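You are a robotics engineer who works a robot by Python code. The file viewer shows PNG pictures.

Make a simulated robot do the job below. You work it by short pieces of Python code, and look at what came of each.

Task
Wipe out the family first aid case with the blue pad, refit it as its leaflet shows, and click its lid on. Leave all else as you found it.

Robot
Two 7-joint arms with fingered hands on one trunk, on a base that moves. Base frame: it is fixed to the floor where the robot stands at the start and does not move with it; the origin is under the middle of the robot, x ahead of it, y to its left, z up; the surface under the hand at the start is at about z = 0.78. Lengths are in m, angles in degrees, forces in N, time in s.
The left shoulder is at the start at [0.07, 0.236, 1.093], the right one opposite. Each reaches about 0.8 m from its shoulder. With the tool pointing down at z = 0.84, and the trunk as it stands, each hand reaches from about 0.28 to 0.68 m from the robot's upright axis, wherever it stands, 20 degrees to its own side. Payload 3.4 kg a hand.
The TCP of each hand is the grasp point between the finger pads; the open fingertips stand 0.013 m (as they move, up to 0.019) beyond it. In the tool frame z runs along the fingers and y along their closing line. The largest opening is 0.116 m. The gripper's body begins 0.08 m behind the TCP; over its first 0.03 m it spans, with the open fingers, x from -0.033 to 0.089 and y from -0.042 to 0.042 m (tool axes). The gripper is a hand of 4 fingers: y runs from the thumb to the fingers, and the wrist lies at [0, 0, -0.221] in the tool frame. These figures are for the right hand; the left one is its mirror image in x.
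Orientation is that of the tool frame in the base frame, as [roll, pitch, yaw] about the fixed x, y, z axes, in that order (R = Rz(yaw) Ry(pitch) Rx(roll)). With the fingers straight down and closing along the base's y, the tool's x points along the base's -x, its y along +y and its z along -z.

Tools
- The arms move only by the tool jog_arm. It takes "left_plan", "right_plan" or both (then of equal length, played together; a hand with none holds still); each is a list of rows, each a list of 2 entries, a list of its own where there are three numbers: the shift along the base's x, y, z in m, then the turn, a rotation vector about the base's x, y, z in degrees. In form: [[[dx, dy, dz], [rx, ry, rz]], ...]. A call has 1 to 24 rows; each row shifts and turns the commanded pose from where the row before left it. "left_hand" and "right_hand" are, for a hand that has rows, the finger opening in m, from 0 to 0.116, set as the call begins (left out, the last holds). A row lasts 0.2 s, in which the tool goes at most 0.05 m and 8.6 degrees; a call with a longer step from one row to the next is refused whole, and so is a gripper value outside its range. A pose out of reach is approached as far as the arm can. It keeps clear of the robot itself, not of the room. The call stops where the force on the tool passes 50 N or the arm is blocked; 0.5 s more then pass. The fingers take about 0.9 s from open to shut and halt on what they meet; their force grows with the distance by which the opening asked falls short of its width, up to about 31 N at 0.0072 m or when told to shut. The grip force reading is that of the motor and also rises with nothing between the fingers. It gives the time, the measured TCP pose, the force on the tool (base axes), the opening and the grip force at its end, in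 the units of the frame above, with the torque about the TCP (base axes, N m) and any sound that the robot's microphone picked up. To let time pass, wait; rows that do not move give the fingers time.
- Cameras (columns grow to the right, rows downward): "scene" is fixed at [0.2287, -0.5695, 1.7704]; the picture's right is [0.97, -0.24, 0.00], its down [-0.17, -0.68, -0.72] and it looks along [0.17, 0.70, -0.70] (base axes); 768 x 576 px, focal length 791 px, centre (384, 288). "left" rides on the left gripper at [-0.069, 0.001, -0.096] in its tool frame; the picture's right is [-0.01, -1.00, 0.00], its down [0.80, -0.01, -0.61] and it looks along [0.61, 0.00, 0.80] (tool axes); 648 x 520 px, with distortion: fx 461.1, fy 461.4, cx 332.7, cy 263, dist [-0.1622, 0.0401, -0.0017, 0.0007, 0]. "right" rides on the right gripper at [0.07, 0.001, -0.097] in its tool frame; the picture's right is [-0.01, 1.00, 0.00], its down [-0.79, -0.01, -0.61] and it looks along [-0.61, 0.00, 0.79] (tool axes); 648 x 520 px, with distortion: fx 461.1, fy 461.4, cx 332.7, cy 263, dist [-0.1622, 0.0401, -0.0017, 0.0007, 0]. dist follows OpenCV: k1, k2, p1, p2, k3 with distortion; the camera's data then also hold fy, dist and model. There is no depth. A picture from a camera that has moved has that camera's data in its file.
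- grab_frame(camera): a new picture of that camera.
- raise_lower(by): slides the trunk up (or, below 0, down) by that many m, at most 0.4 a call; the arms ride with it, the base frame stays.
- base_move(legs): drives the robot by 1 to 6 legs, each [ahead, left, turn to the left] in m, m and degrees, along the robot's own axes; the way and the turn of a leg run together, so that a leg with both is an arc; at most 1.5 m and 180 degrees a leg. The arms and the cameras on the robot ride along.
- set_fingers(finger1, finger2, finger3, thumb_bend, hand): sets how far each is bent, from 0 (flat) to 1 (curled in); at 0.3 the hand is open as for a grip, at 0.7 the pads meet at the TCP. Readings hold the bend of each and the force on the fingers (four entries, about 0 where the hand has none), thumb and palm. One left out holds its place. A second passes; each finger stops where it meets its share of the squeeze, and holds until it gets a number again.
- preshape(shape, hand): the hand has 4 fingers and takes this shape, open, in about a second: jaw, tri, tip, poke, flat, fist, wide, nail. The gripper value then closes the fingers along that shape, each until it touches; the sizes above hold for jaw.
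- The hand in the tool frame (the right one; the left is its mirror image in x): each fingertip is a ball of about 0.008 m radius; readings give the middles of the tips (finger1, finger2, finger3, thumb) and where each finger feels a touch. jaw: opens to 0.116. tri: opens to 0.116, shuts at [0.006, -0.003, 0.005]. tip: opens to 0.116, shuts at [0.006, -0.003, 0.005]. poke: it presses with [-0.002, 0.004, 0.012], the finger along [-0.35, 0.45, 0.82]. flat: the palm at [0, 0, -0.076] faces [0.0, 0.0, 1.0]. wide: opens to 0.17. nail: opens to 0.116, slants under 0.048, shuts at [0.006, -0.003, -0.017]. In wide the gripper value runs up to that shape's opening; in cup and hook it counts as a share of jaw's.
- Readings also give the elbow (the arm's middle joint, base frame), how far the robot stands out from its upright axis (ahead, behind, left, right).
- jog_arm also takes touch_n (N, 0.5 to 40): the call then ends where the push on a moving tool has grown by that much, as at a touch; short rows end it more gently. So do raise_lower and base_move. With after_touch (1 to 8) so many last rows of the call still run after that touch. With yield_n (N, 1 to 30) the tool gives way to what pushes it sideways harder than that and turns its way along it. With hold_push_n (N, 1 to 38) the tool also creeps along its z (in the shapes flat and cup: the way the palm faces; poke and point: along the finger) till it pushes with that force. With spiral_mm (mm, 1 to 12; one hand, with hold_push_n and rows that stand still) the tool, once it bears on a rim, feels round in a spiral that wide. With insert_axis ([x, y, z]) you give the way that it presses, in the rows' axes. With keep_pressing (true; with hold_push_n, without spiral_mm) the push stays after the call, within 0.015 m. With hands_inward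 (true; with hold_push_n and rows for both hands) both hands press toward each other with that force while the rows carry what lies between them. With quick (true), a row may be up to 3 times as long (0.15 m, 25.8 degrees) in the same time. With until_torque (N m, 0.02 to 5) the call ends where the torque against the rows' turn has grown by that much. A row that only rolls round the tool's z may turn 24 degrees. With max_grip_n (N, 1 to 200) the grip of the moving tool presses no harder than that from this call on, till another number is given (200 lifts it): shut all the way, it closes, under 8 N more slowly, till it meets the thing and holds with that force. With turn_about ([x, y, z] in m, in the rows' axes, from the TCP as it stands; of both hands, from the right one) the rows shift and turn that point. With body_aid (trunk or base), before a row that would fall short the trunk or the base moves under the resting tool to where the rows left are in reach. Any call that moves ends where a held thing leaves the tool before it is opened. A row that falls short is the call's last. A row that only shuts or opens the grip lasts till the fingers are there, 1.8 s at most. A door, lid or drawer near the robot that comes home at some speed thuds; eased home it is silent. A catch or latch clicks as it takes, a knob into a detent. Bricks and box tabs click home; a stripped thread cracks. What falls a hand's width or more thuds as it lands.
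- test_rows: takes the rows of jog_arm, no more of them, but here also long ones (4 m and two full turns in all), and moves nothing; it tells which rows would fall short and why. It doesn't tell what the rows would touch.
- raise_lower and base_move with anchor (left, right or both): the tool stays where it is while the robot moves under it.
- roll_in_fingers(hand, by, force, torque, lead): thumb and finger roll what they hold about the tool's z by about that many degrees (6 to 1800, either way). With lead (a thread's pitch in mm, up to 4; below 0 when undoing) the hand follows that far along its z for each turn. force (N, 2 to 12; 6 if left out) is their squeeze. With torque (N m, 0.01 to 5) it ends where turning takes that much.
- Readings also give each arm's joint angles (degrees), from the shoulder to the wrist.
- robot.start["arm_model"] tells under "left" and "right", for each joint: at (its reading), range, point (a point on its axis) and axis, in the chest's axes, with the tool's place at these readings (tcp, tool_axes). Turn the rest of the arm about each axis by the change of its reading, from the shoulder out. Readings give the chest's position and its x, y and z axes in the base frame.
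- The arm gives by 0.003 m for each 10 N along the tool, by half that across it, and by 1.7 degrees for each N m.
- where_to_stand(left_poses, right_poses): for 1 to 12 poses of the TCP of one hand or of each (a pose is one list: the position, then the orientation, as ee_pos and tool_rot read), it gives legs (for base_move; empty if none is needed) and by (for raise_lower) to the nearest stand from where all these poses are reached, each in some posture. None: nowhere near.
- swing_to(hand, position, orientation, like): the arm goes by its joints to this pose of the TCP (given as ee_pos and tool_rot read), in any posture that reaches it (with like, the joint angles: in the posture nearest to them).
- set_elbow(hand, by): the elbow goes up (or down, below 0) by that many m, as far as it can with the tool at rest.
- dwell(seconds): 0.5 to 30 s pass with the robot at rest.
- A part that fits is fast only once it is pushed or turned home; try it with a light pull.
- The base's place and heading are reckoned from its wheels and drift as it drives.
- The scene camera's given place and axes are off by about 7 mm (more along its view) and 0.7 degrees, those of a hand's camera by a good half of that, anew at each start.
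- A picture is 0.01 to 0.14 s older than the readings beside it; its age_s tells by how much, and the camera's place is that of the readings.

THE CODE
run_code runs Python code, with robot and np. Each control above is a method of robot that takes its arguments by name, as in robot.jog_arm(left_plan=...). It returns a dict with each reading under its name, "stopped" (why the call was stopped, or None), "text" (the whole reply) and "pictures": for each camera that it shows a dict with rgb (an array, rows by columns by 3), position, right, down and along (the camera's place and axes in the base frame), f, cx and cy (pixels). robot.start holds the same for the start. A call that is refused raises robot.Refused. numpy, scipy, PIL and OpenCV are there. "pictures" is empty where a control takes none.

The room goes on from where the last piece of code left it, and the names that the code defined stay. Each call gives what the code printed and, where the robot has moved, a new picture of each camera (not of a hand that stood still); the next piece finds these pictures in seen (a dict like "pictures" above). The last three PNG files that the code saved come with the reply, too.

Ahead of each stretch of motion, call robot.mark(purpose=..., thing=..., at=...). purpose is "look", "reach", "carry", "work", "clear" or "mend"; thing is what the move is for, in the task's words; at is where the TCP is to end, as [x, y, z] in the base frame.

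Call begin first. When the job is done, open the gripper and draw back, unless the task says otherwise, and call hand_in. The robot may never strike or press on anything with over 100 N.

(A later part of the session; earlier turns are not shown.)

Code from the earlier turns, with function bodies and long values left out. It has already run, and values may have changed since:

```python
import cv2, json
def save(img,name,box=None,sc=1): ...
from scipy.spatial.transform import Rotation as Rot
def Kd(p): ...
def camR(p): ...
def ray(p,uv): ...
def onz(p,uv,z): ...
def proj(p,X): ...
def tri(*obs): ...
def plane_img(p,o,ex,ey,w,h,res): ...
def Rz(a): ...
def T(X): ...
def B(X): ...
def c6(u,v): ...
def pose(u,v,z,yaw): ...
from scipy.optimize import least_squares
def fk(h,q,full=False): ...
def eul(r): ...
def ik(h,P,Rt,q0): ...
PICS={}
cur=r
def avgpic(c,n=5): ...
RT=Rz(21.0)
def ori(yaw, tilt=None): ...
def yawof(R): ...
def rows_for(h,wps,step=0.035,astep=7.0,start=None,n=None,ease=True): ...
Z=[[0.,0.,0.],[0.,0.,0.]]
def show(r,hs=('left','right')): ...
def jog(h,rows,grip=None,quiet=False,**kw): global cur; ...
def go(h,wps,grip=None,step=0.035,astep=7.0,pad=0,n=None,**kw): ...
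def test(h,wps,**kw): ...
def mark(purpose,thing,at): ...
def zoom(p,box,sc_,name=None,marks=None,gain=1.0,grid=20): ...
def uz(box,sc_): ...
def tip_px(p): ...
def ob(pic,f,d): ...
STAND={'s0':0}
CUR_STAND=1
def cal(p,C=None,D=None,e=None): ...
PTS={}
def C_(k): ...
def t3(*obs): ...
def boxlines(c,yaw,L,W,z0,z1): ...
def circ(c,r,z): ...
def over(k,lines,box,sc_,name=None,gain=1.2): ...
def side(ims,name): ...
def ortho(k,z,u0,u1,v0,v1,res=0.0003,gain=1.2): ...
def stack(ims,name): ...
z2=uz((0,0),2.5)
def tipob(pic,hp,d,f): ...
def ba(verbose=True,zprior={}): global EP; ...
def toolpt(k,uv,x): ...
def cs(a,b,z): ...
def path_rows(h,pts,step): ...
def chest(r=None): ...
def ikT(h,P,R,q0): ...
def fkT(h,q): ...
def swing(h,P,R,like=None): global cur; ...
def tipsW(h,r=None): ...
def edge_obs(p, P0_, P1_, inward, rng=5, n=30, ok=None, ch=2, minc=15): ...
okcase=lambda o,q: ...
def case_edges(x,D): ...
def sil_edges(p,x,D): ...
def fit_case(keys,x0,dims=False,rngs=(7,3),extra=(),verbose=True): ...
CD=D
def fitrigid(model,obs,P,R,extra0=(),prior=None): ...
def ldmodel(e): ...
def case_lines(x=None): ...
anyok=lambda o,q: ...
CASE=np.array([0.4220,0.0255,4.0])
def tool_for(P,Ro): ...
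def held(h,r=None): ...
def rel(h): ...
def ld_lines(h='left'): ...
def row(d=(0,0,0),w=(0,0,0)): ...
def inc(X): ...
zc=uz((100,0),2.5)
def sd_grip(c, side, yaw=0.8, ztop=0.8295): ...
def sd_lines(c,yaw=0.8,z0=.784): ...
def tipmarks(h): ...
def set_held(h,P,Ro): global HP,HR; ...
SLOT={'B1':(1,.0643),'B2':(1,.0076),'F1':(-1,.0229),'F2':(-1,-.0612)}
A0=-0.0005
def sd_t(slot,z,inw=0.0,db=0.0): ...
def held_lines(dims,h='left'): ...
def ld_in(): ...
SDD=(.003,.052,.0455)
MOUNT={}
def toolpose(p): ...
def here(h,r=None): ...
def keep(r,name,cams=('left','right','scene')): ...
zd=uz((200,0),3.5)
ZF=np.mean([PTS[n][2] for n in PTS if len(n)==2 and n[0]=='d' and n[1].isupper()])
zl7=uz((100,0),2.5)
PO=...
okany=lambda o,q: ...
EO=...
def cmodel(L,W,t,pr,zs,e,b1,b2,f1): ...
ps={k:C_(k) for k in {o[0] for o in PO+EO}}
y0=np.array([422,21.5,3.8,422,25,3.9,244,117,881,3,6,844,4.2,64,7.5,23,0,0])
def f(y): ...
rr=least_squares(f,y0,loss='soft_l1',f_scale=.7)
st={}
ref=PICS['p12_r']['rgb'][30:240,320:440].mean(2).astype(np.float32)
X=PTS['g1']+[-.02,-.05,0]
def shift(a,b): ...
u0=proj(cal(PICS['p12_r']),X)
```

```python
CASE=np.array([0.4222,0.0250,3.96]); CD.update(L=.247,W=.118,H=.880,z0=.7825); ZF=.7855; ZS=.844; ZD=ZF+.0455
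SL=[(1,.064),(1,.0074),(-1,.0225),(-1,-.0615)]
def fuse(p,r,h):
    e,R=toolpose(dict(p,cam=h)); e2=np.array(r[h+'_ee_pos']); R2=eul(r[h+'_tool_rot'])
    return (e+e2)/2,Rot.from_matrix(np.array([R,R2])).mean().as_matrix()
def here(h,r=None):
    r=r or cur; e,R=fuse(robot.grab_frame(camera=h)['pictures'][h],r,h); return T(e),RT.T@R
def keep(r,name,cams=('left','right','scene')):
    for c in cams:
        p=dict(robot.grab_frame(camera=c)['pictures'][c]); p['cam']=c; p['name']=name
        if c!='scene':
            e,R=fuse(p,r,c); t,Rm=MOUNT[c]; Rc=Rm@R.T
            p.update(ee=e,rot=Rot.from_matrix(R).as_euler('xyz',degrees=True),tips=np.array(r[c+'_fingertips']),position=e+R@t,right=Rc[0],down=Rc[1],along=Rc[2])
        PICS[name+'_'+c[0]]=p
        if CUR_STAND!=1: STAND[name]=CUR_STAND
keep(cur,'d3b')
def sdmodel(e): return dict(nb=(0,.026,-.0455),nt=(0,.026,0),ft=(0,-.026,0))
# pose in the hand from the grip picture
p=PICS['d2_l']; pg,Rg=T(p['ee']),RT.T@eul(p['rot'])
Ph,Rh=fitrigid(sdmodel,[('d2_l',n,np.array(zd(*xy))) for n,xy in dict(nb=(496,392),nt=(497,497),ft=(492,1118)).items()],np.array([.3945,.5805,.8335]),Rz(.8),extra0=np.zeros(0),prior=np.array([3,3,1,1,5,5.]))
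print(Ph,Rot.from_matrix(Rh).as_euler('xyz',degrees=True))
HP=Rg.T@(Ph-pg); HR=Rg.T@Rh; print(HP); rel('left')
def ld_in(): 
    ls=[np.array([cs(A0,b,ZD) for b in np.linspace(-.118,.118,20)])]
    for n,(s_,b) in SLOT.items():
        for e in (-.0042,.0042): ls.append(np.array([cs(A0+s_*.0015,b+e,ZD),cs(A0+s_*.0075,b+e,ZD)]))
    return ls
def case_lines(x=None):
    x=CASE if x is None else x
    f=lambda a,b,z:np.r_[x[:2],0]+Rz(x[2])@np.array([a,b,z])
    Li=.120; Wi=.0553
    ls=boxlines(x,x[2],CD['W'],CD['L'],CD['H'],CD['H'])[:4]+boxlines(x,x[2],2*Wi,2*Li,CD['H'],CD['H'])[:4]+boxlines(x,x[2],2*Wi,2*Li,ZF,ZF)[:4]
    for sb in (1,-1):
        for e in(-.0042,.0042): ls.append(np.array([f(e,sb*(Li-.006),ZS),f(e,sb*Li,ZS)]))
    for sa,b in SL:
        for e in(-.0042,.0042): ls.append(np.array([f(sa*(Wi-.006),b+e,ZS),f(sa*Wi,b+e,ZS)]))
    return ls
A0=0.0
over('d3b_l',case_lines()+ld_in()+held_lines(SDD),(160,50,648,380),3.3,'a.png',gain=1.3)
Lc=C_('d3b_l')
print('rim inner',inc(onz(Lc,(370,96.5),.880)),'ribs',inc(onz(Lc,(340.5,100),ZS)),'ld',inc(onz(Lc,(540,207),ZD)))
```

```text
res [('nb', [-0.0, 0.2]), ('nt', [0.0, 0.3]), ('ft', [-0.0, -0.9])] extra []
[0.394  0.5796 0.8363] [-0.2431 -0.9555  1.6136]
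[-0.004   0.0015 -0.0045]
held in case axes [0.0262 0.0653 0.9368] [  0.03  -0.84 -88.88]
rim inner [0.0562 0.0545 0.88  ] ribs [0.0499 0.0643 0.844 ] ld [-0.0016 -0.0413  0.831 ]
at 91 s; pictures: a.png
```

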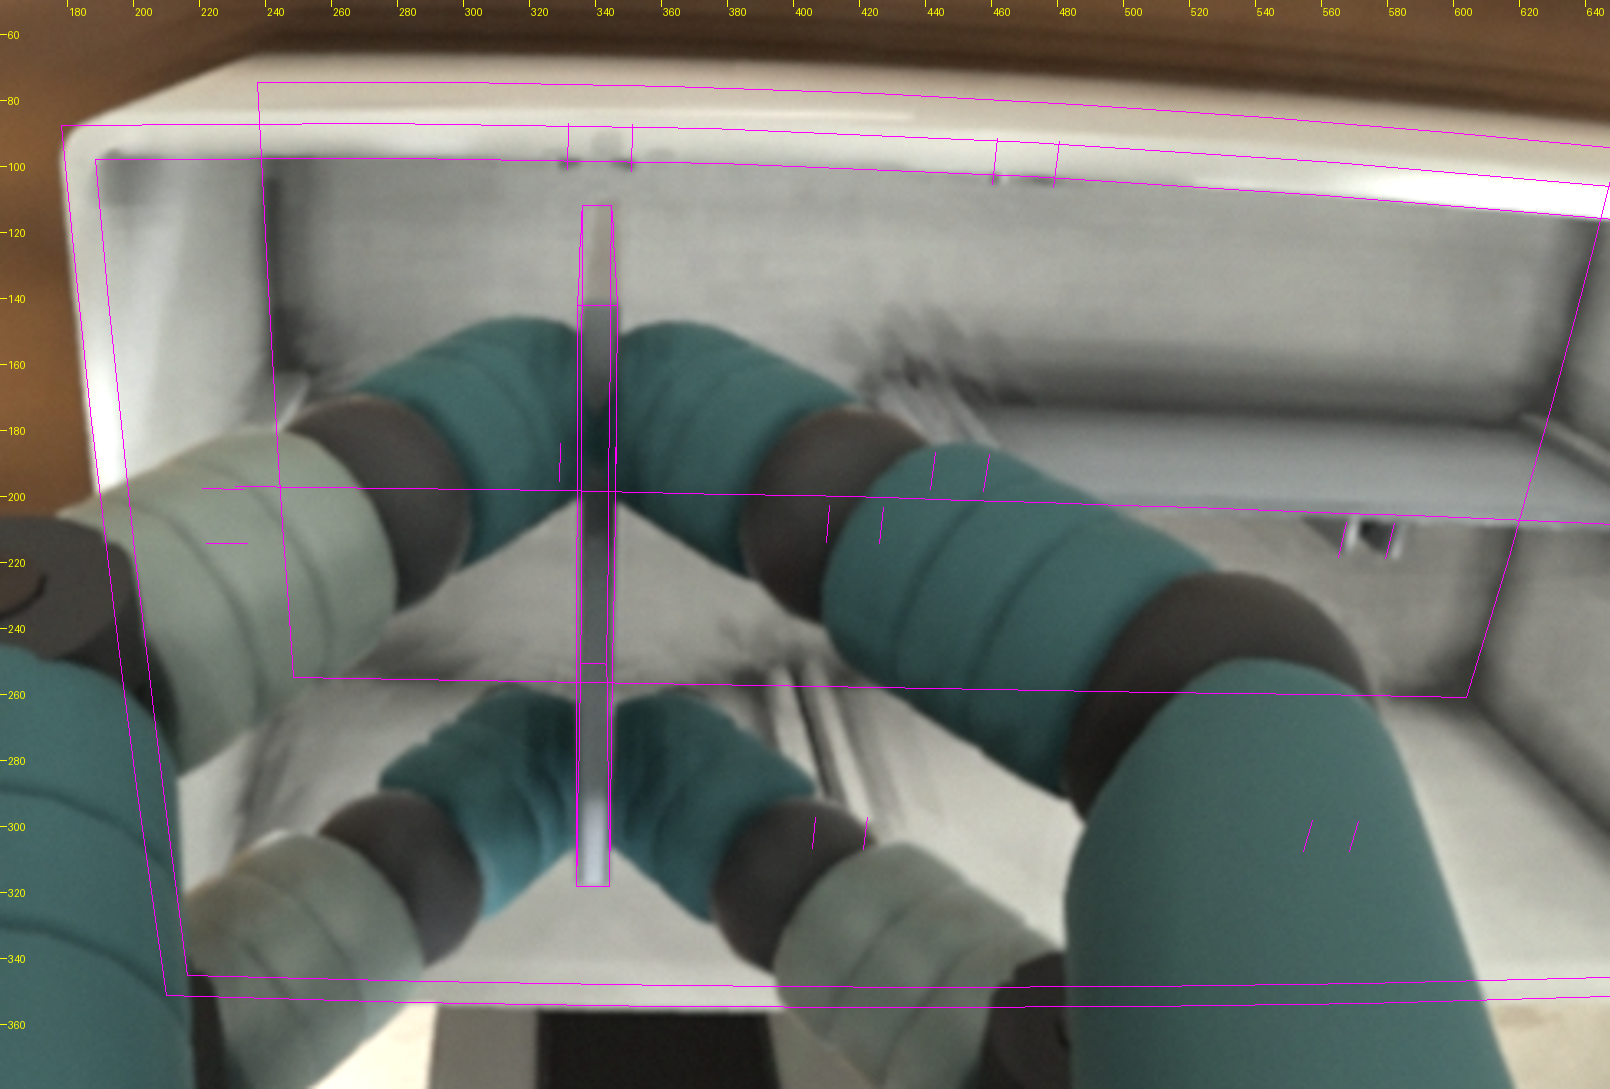

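```python
SLOT={'B1':(1,.0642),'B2':(1,.0075),'F1':(-1,.0224),'F2':(-1,-.0618)}
def sd_t(slot,z,inw=0.0,db=0.0):
    s_,b=SLOT[slot]; return tool_for(cs(A0+s_*(.0287-inw),b+db,z),Rz(CASE[2]-90))
r=go('left',[sd_t('B1',.92,.0018),sd_t('B1',.90,0),sd_t('B1',.8575,0)],step=0.01,touch_n=2.5); rel('left')
keep(r,'d4')
over('d4_l',case_lines()+ld_in()+held_lines(SDD),(160,50,648,380),3,'a.png',gain=1.5)
over('d4_s',held_lines(SDD),(300,290,420,400),9,'b.png',gain=1.3)
```

```text
t 94.3 stopped: None
left pos [0.4434 0.0891 0.8518] yaw 182.7 z-axis [ 0.1726  0.0187 -0.9848] F [1.1 0.2 0.1] M [0.05 0.   0.02] gap 0.0006 grip 31.6 [29.5, 27.3, 27.6, 0.0, 28.7, 0.0] q [69.6, 33.4, -91.6, 124.7, -121.4, 90.3, 2.9]
  | left joints allow a turn about the tool's z of: [190.0, -190.0]
held in case axes [0.0287 0.0638 0.8569] [ -0.19  -0.05 -90.1 ]
at 94 s; pictures: scene, left, a.png, b.png
```

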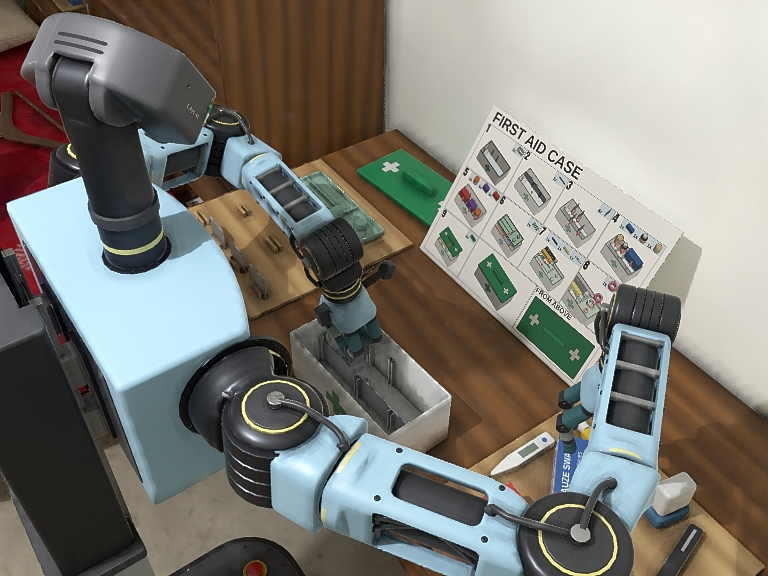

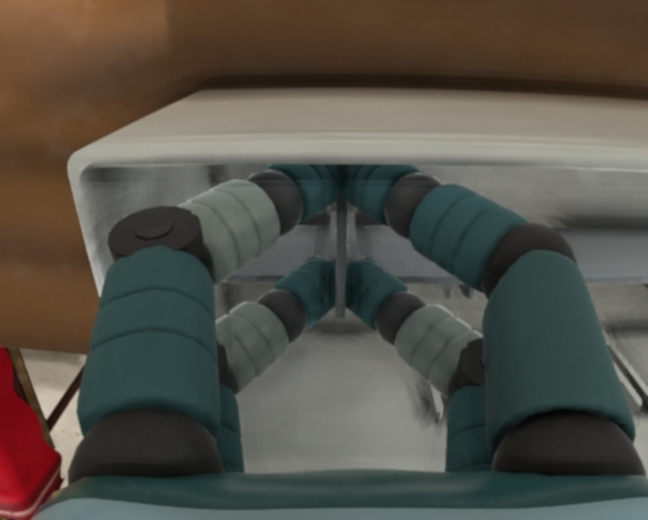

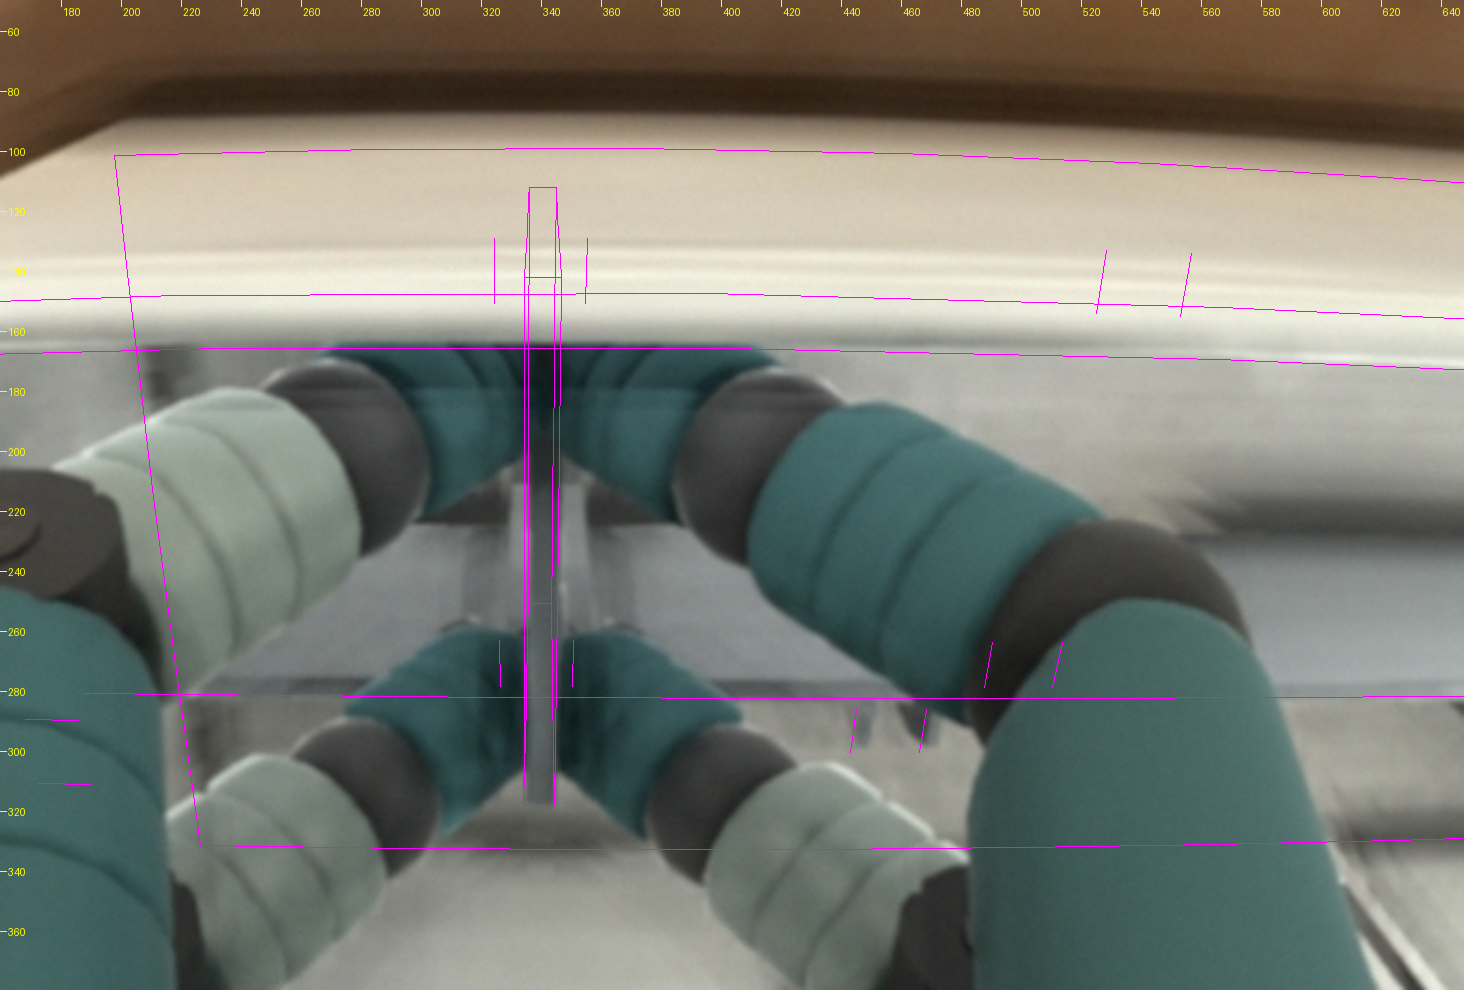

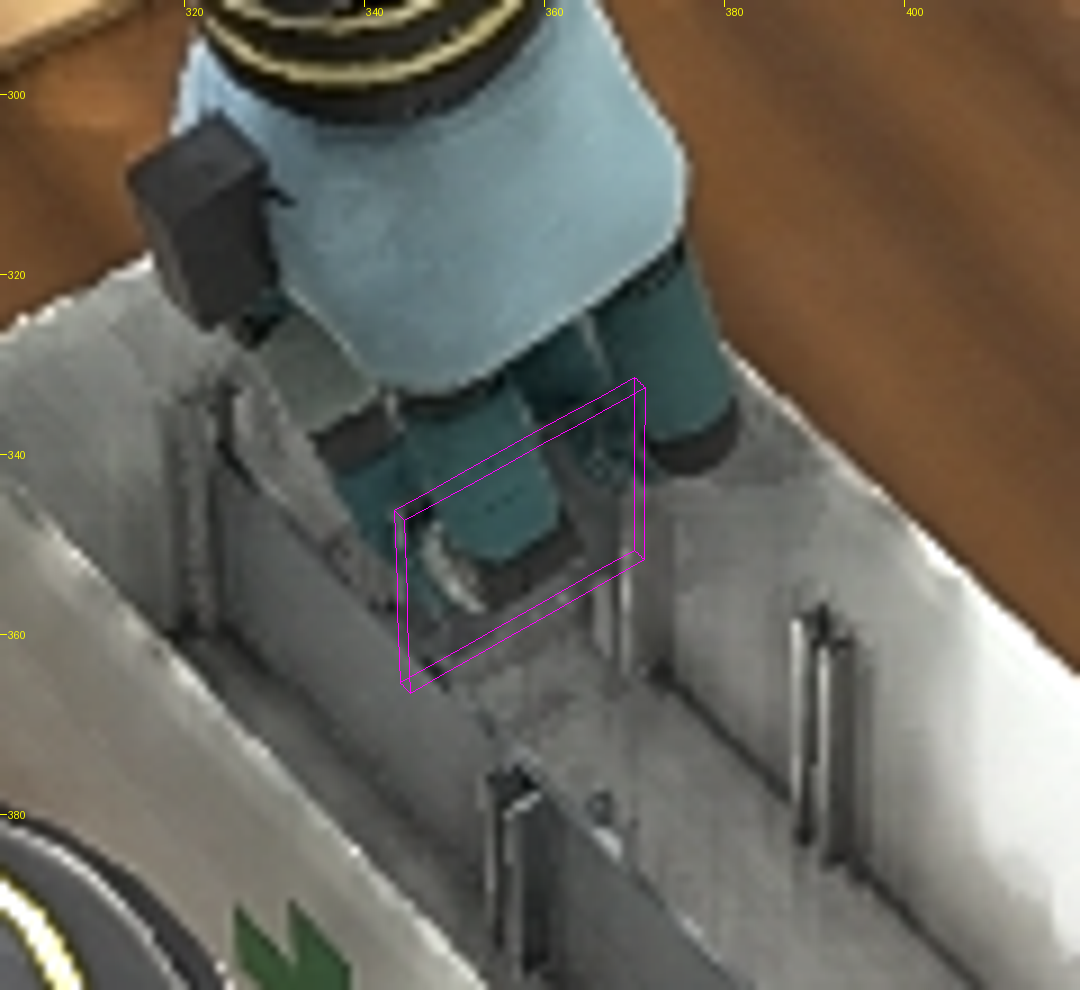

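```python
p0,R0=here('left')
mark('clear','short divider',p0+[-.003,0,.06])
r=jog('left',[Z,Z],grip=0.009)
keep(r,'d5')
over('d5_l',[],(160,50,648,380),2,'a.png',gain=1.5)
SD={2:(0.3945,0.4995),3:(0.3955,0.4194),4:(0.3966,0.3398)}
def sd_grip(c,side,yaw=0.8,ztop=.834):
    R=Rz(yaw)@ori(270,(10*side,0,0))
    ball=np.r_[c,0]+Rz(yaw)@np.array([.0012,-.0025*side,0])+[0,0,ztop-.0085]
    return ball-R@np.array([0,0,.004]),R
P,R=sd_grip(SD[2],1)
r=go('left',[(p0+[-.003,0,.05],R0),(p0+[-.005,.03,.075],Rz(8)@R0)],step=0.03)
mark('reach','short divider',P)
r=go('left',[((.42,.30,.935),Rz(-40)@R),((.398,.46,.895),Rz(-3)@R),(P+[0,0,.03],R)],grip=0.02,step=0.04,pad=1)
keep(r,'d6')
def sd_lines(c,yaw=0.8,z0=.7885): return boxlines(np.r_[c,0],yaw,.003,.0525,z0,z0+.0455)
over('d6_l',sd_lines(SD[2])+sd_lines(SD[3])+tipmarks('left'),(200,0,500,400),3,'b.png',gain=1.3)
over('d6_s',[],(280,290,460,450),6,'c.png',gain=1.3)
```

```text
t 96.0 stopped: None
left pos [0.4434 0.089  0.8518] yaw 182.7 z-axis [ 0.1727  0.0184 -0.9848] F [ 0.6  0.8 -0.3] M [-0.04 -0.01 -0.02] gap 0.0076 grip 0.0 [0.0, 0.0, 0.0, 0.0, 0.0, 0.1] q [69.6, 33.4, -91.5, 124.7, -121.4, 90.3, 2.8]
  | left joints allow a turn about the tool's z of: [190.0, -190.0]
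t 97.2 stopped: None
left pos [0.4376 0.1188 0.9268] yaw 190.5 z-axis [ 0.1671  0.0404 -0.9851] F [0.3 0.3 0.3] M [-0.01  0.06  0.03] gap 0.0095 grip 0.0 [0.1, 0.2, 0.1, 0.1, 0.1, 0.1] q [75.3, 39.1, -82.0, 132.2, -109.3, 98.8, 9.4]
  | left joints allow a turn about the tool's z of: [180.0, -170.0]
t 101.3 stopped: None
left pos [0.3968 0.4977 0.8597] yaw 270.9 z-axis [-0.0007  0.1775 -0.9841] F [-0.1  1.3  0.5] M [ 0.01  0.04 -0.03] gap 0.0202 grip 0.1 [0.1, 0.1, 0.0, 0.0, 0.0, 0.0] q [63.7, 101.7, -85.1, 122.2, -107.0, 73.4, 24.5]
  | left joints allow a turn about the tool's z of: [190.0, -140.0]
at 101 s; pictures: scene, left, a.png, b.png, c.png
```

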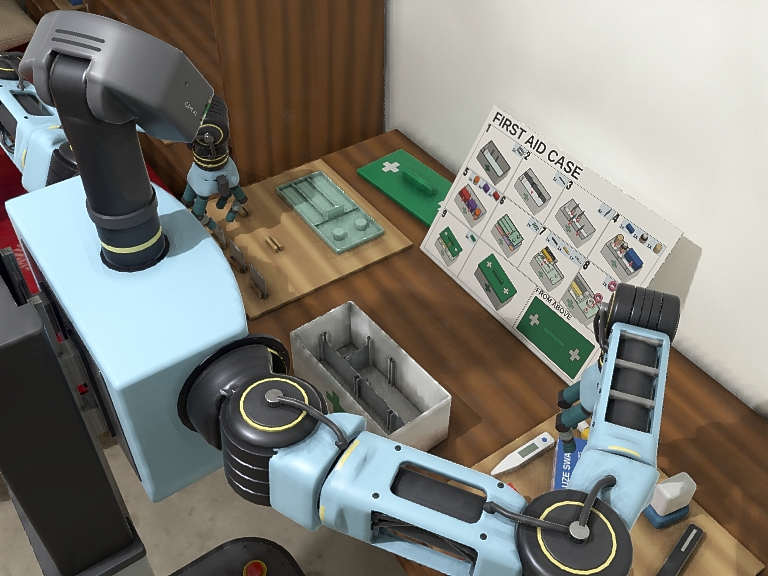

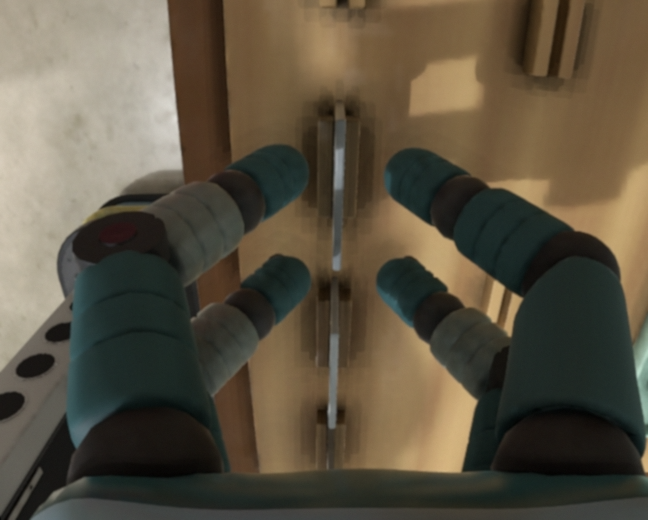

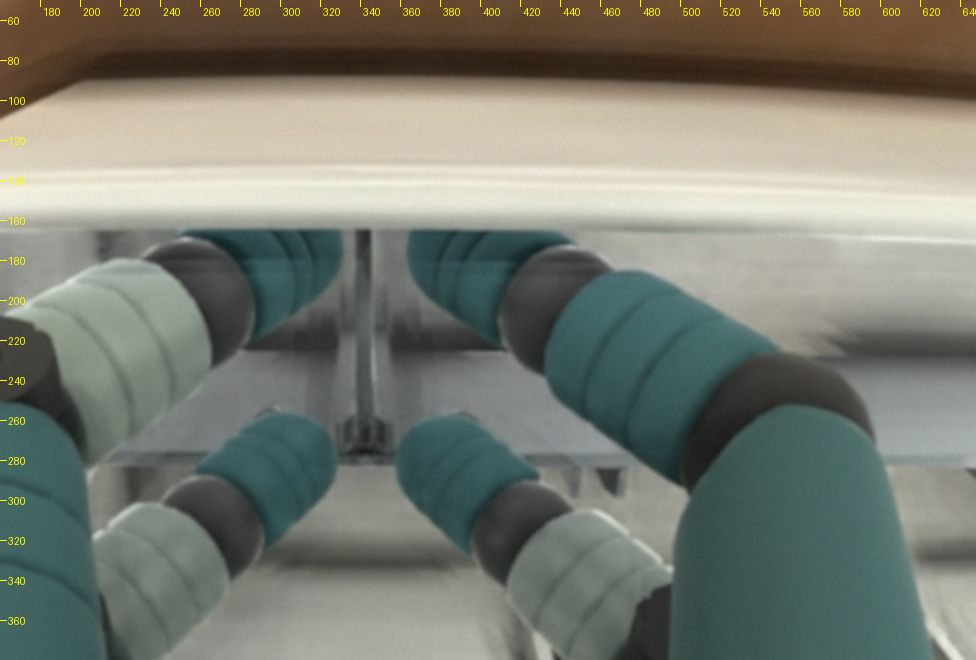

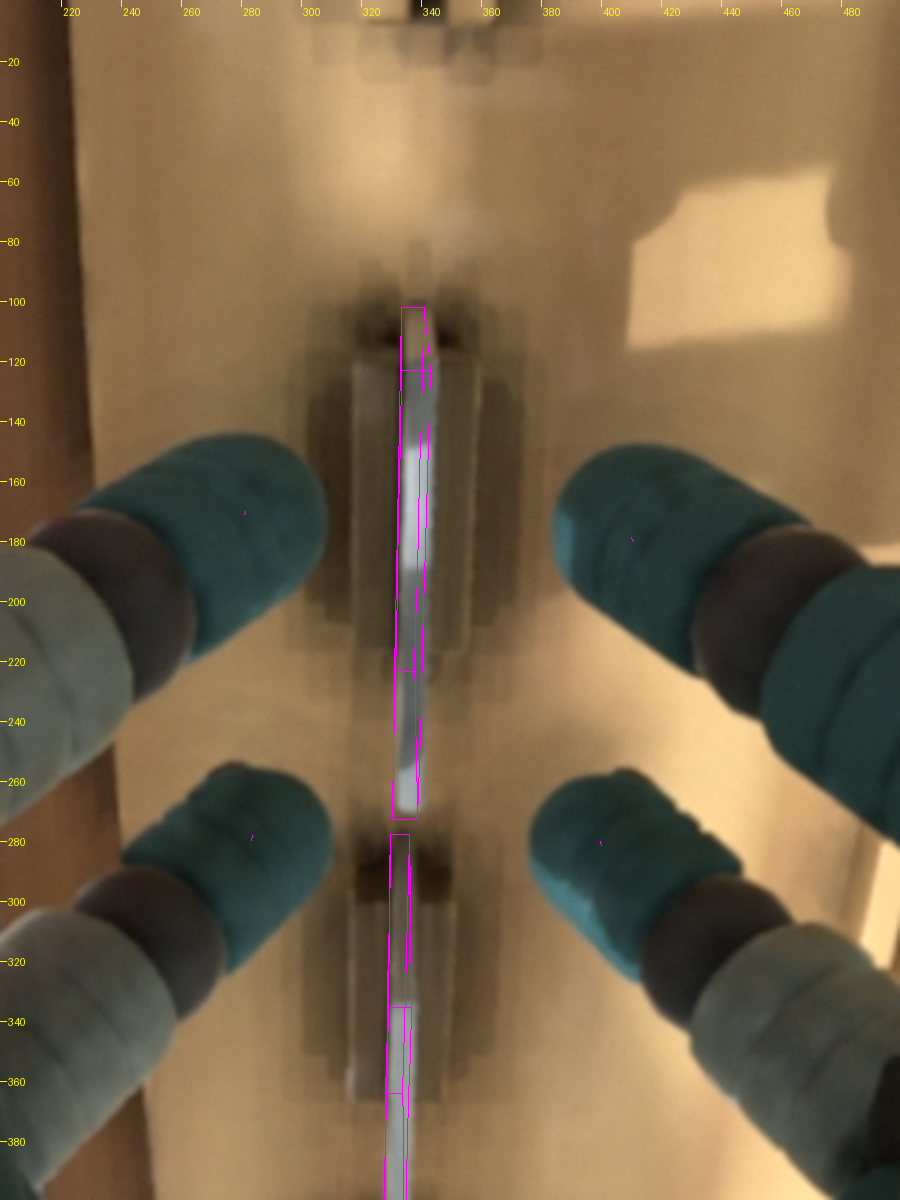

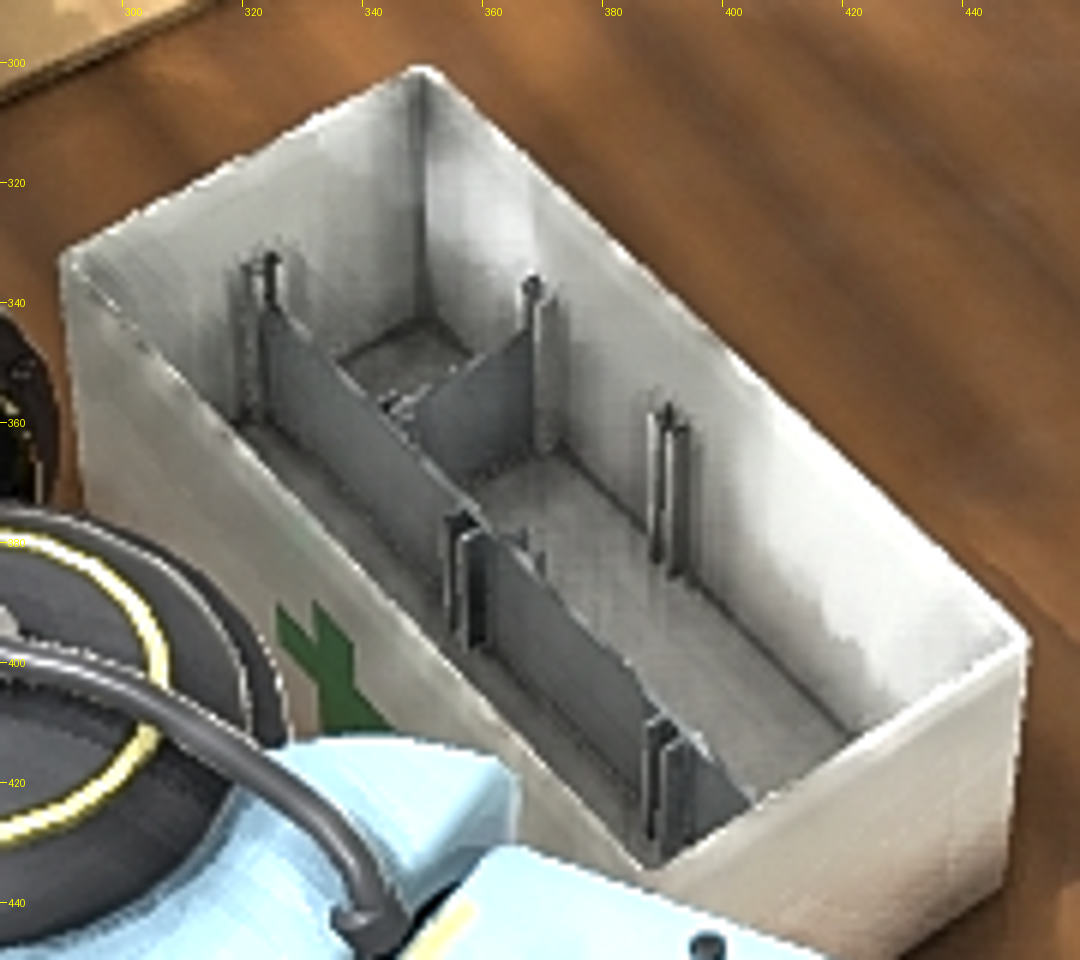

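```python
SD[2]=(0.3949,0.5003)
P,R=sd_grip(SD[2],1)
r=go('left',[(P,R)],step=0.012)
r=jog('left',[Z],grip=0.0); print(r['left_fingertips'])
keep(r,'d7')
set_held('left',np.r_[SD[2],.834],Rz(0.8))
over('d7_l',held_lines(SDD),(280,80,400,340),5,'a.png',gain=1.6)
p0,R0=here('left')
w=[(p0+[0,0,.03],R0),tool_for((.405,.45,.91),Rz(-10)),tool_for((.435,.25,.95),Rz(-50)),tool_for(cs(.027,.055,.95),Rz(-83)),sd_t('B2',.935,.0018)]
mark('carry','short divider',sd_t('B2',.857)[0])
if min(np.array(r['left_finger forces'])[[0,1,2,4]])>10:
    r=go('left',w,step=0.04,pad=2); rel('left')
    keep(r,'d8')
    over('d8_l',case_lines()+ld_in()+held_lines(SDD),(100,50,600,380),3.2,'b.png',gain=1.3)
```

```text
t 102.5 stopped: None
left pos [0.3952 0.4961 0.8295] yaw 270.8 z-axis [-0.0092  0.1712 -0.9852] F [-0.2 -0.8  0.5] M [-0.03 -0.02 -0.02] gap 0.0202 grip 0.0 [0.1, 0.0, 0.1, 0.0, 0.1, 0.0] q [60.9, 99.1, -87.7, 119.7, -109.4, 69.2, 26.0]
  | left joints allow a turn about the tool's z of: [200.0, -140.0]
t 103.9 stopped: None
left pos [0.395  0.496  0.8295] yaw 270.9 z-axis [-0.0083  0.1701 -0.9854] F [-1.   0.3  0.9] M [ 0.    0.04 -0.02] gap 0.0017 grip 31.4 [27.6, 26.4, 26.4, 0.1, 27.2, 0.1] q [60.9, 99.1, -87.7, 119.7, -109.4, 69.2, 26.0]
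  | left joints allow a turn about the tool's z of: [200.0, -140.0]
[[-0.0193, 0.0059, 0.0038], [0.0192, 0.006, 0.0043], [0.019, -0.0055, 0.0047], [-0.0181, -0.0065, 0.0034]]
t 108.4 stopped: None
left pos [0.444  0.0356 0.9312] yaw 184.3 z-axis [ 0.1726  0.0136 -0.9849] F [-1.   0.5  0.4] M [-0.05  0.01  0.  ] gap 0.002 grip 31.3 [29.5, 27.7, 27.8, 0.1, 29.3, 0.2] q [77.2, 21.3, -84.1, 120.3, -109.8, 98.7, 9.1]
  | left joints allow a turn about the tool's z of: [180.0, -170.0]
held in case axes [0.0267 0.0091 0.9356] [  0.17  -0.29 -89.78]
at 108 s; pictures: scene, left, a.png, b.png
```

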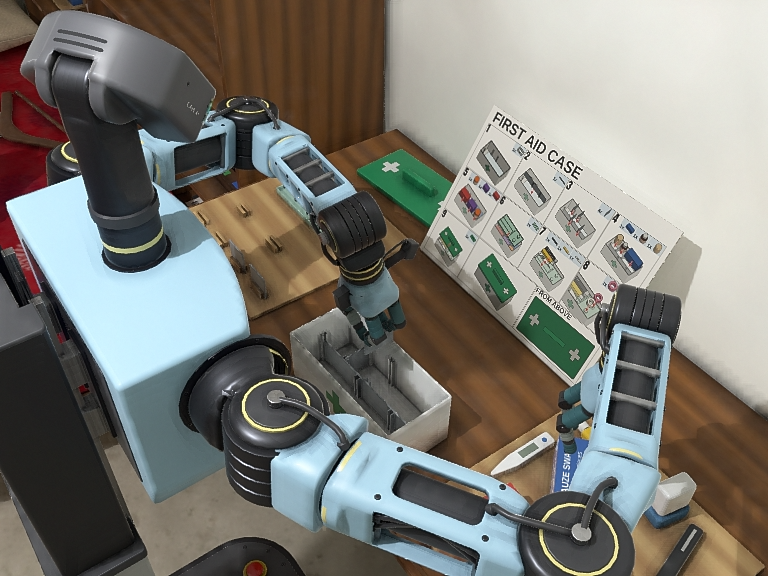

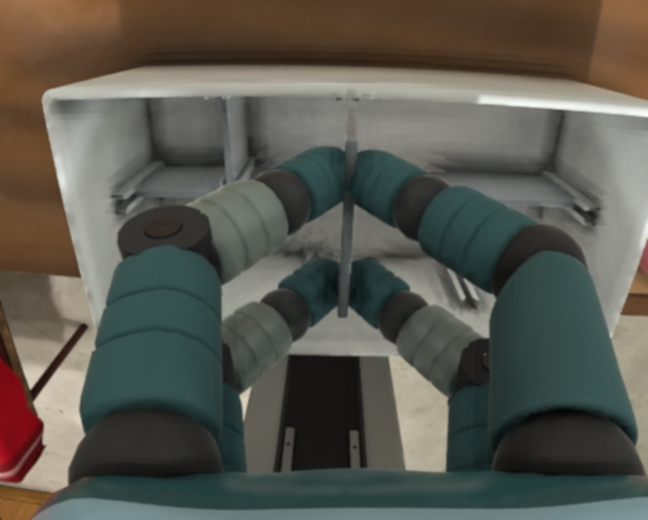

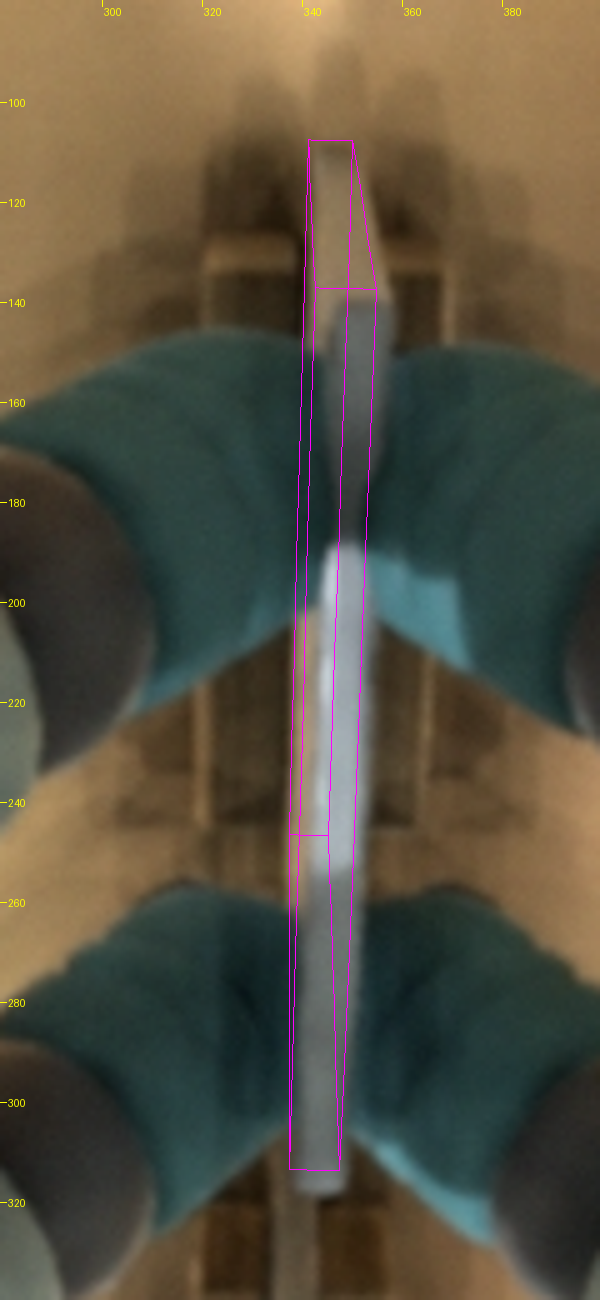

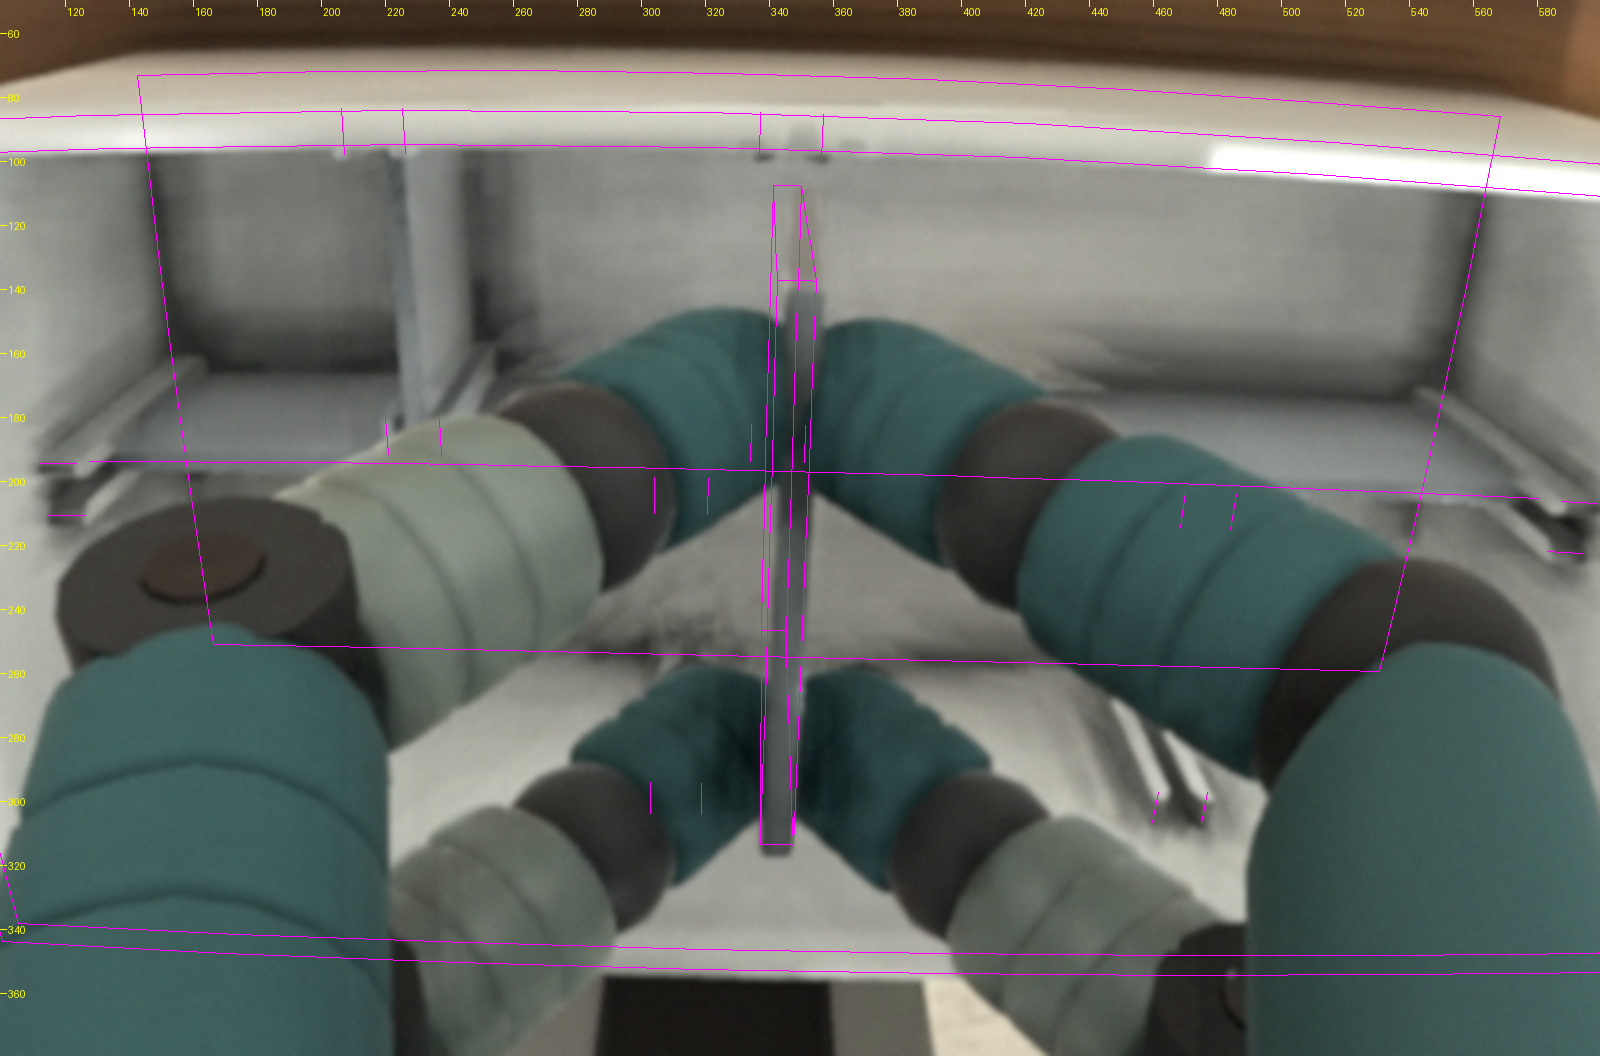

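```python
def refit_sd(k,nb,nt,ft):
    global HP,HR
    p=PICS[k]; pg,Rg=T(p['ee']),RT.T@eul(p['rot'])
    Ph,Rh=fitrigid(lambda e:dict(nb=(0,.0263,-.0455),nt=(0,.0263,0),ft=(0,-.0263,0)),[(k,'nb',np.array(nb)),(k,'nt',np.array(nt)),(k,'ft',np.array(ft))],pg+Rg@HP,Rg@HR,extra0=np.zeros(0),prior=np.array([3,3,1,5,1,5.]))
    HP=Rg.T@(Ph-pg); HR=Rg.T@Rh; rel('left')
refit_sd('d8_l',(351,109),(351.5,140.5),(342,317))
r=go('left',[sd_t('B2',.92,.0018),sd_t('B2',.90,0),sd_t('B2',.857,0)],step=0.01,touch_n=2.5); rel('left')
keep(r,'d9')
over('d9_l',case_lines()+ld_in()+held_lines(SDD),(160,50,648,380),2.5,'a.png',gain=1.5)
over('d9_s',held_lines(SDD),(320,310,440,420),8,'b.png',gain=1.3)
```

```text
res [('nb', [-0.0, 0.2]), ('nt', [0.0, -0.1]), ('ft', [0.0, -0.0])] extra []
held in case axes [0.0257 0.0088 0.9357] [  0.54  -1.63 -90.68]
t 111.0 stopped: stopped in row 6 (left hand): the force on the tool changed by as much as was asked; the commanded pose now lies on the row's line, as far along as the tool got
left pos [0.4478 0.034  0.8871] yaw 184.2 z-axis [ 0.1597  0.0469 -0.9861] F [-1.9 -0.1 -0.7] M [0.   0.06 0.  ] gap 0.002 grip 30.9 [29.3, 27.9, 28.1, 0.1, 29.0, 0.0] q [74.2, 19.8, -89.4, 116.4, -114.6, 95.7, 8.4]
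  | left joints allow a turn about the tool's z of: [180.0, -170.0]
  | stopped in row 6 (left hand): the force on the tool changed by as much as was asked; the commanded pose now lies on the row's line, as far along as the tool got
held in case axes [0.0295 0.0069 0.8916] [ -0.1    0.31 -90.43]
at 111 s; pictures: scene, left, a.png, b.png
```

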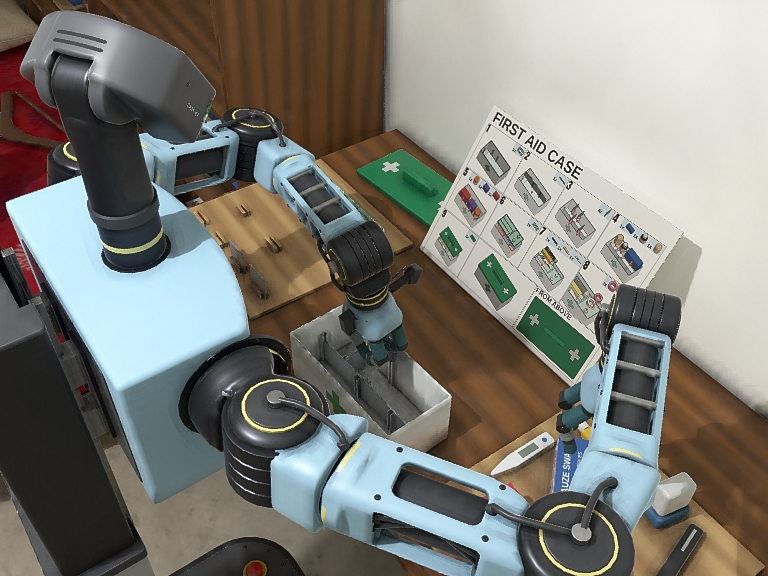

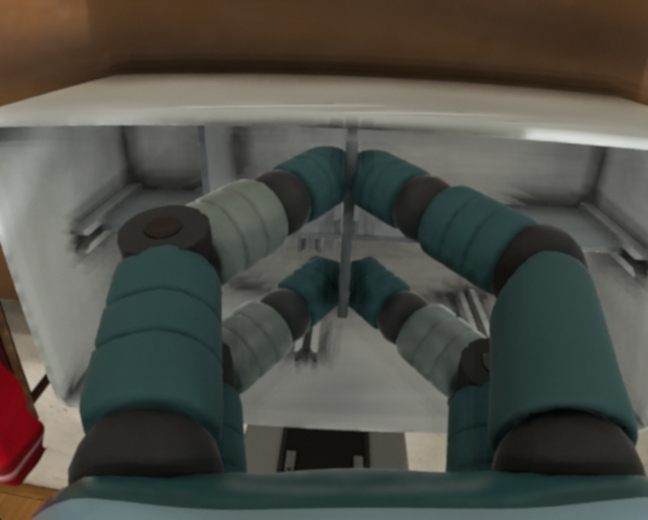

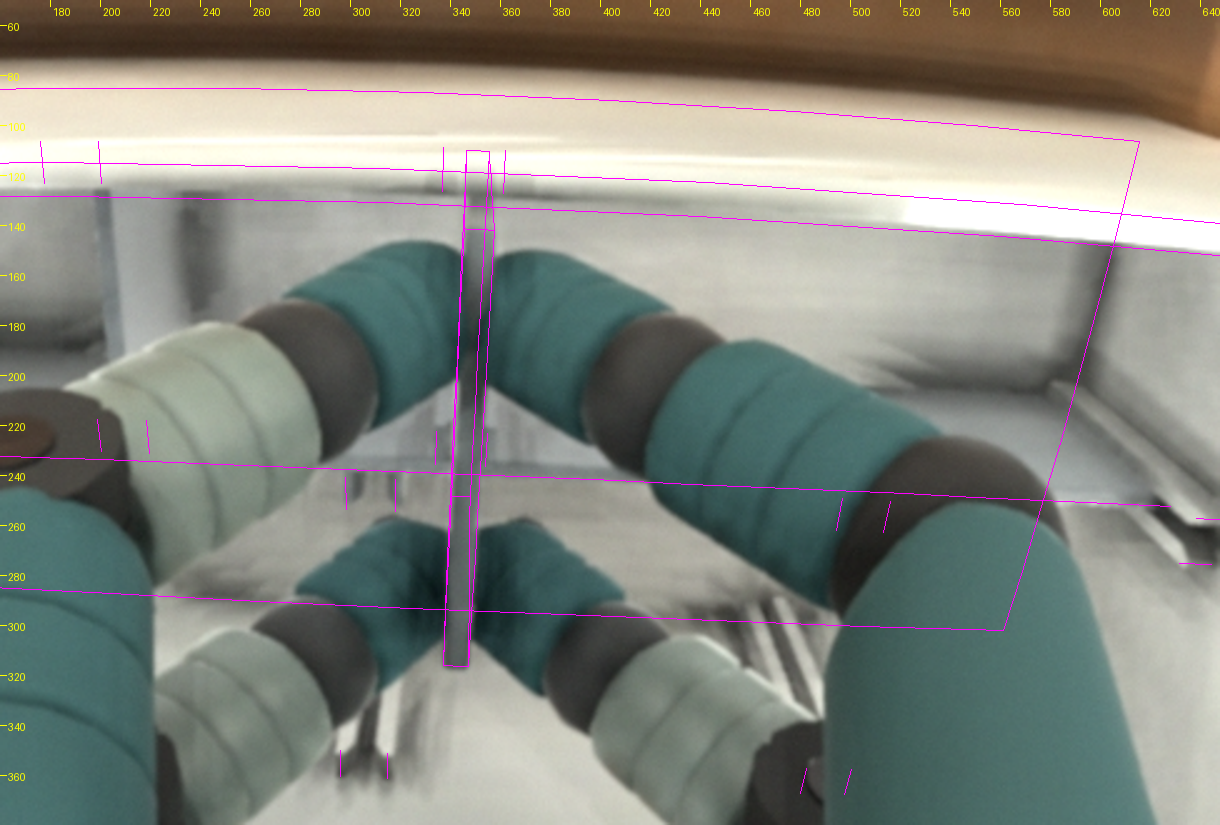

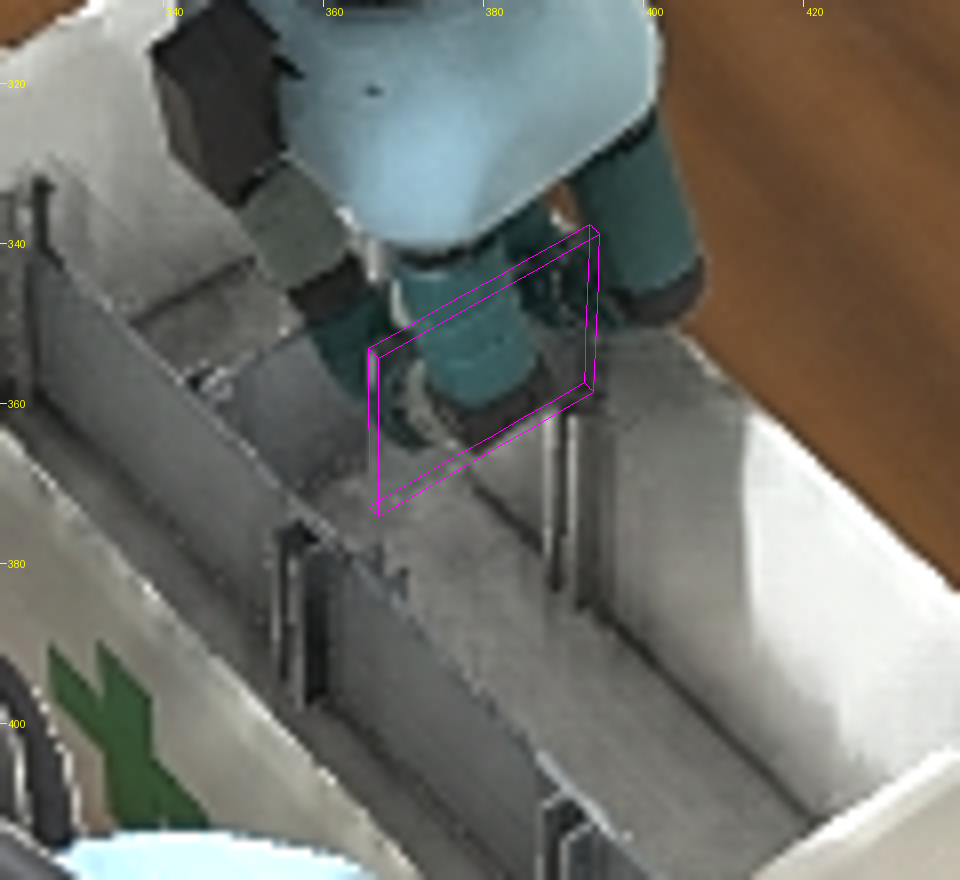

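```python
r=jog('left',[row((-.0006,0,-.003))]+[row((0,0,-.0105))]*3,touch_n=3.5); rel('left')
keep(r,'d10')
over('d10_l',case_lines()+ld_in()+held_lines(SDD),(160,50,648,380),2.5,'a.png',gain=1.5)
```

```text
t 113.0 stopped: None
left pos [0.447  0.0341 0.8525] yaw 184.3 z-axis [ 0.1595  0.0471 -0.9861] F [-1.2 -0.3  0.4] M [-0.01 -0.03  0.01] gap 0.002 grip 30.5 [29.6, 27.8, 28.0, 0.0, 29.4, 0.0] q [71.4, 19.7, -93.1, 114.3, -119.0, 92.1, 8.2]
  | left joints allow a turn about the tool's z of: [190.0, -180.0]
held in case axes [0.0287 0.007  0.857 ] [ -0.1    0.31 -90.35]
at 113 s; pictures: scene, left, a.png
```

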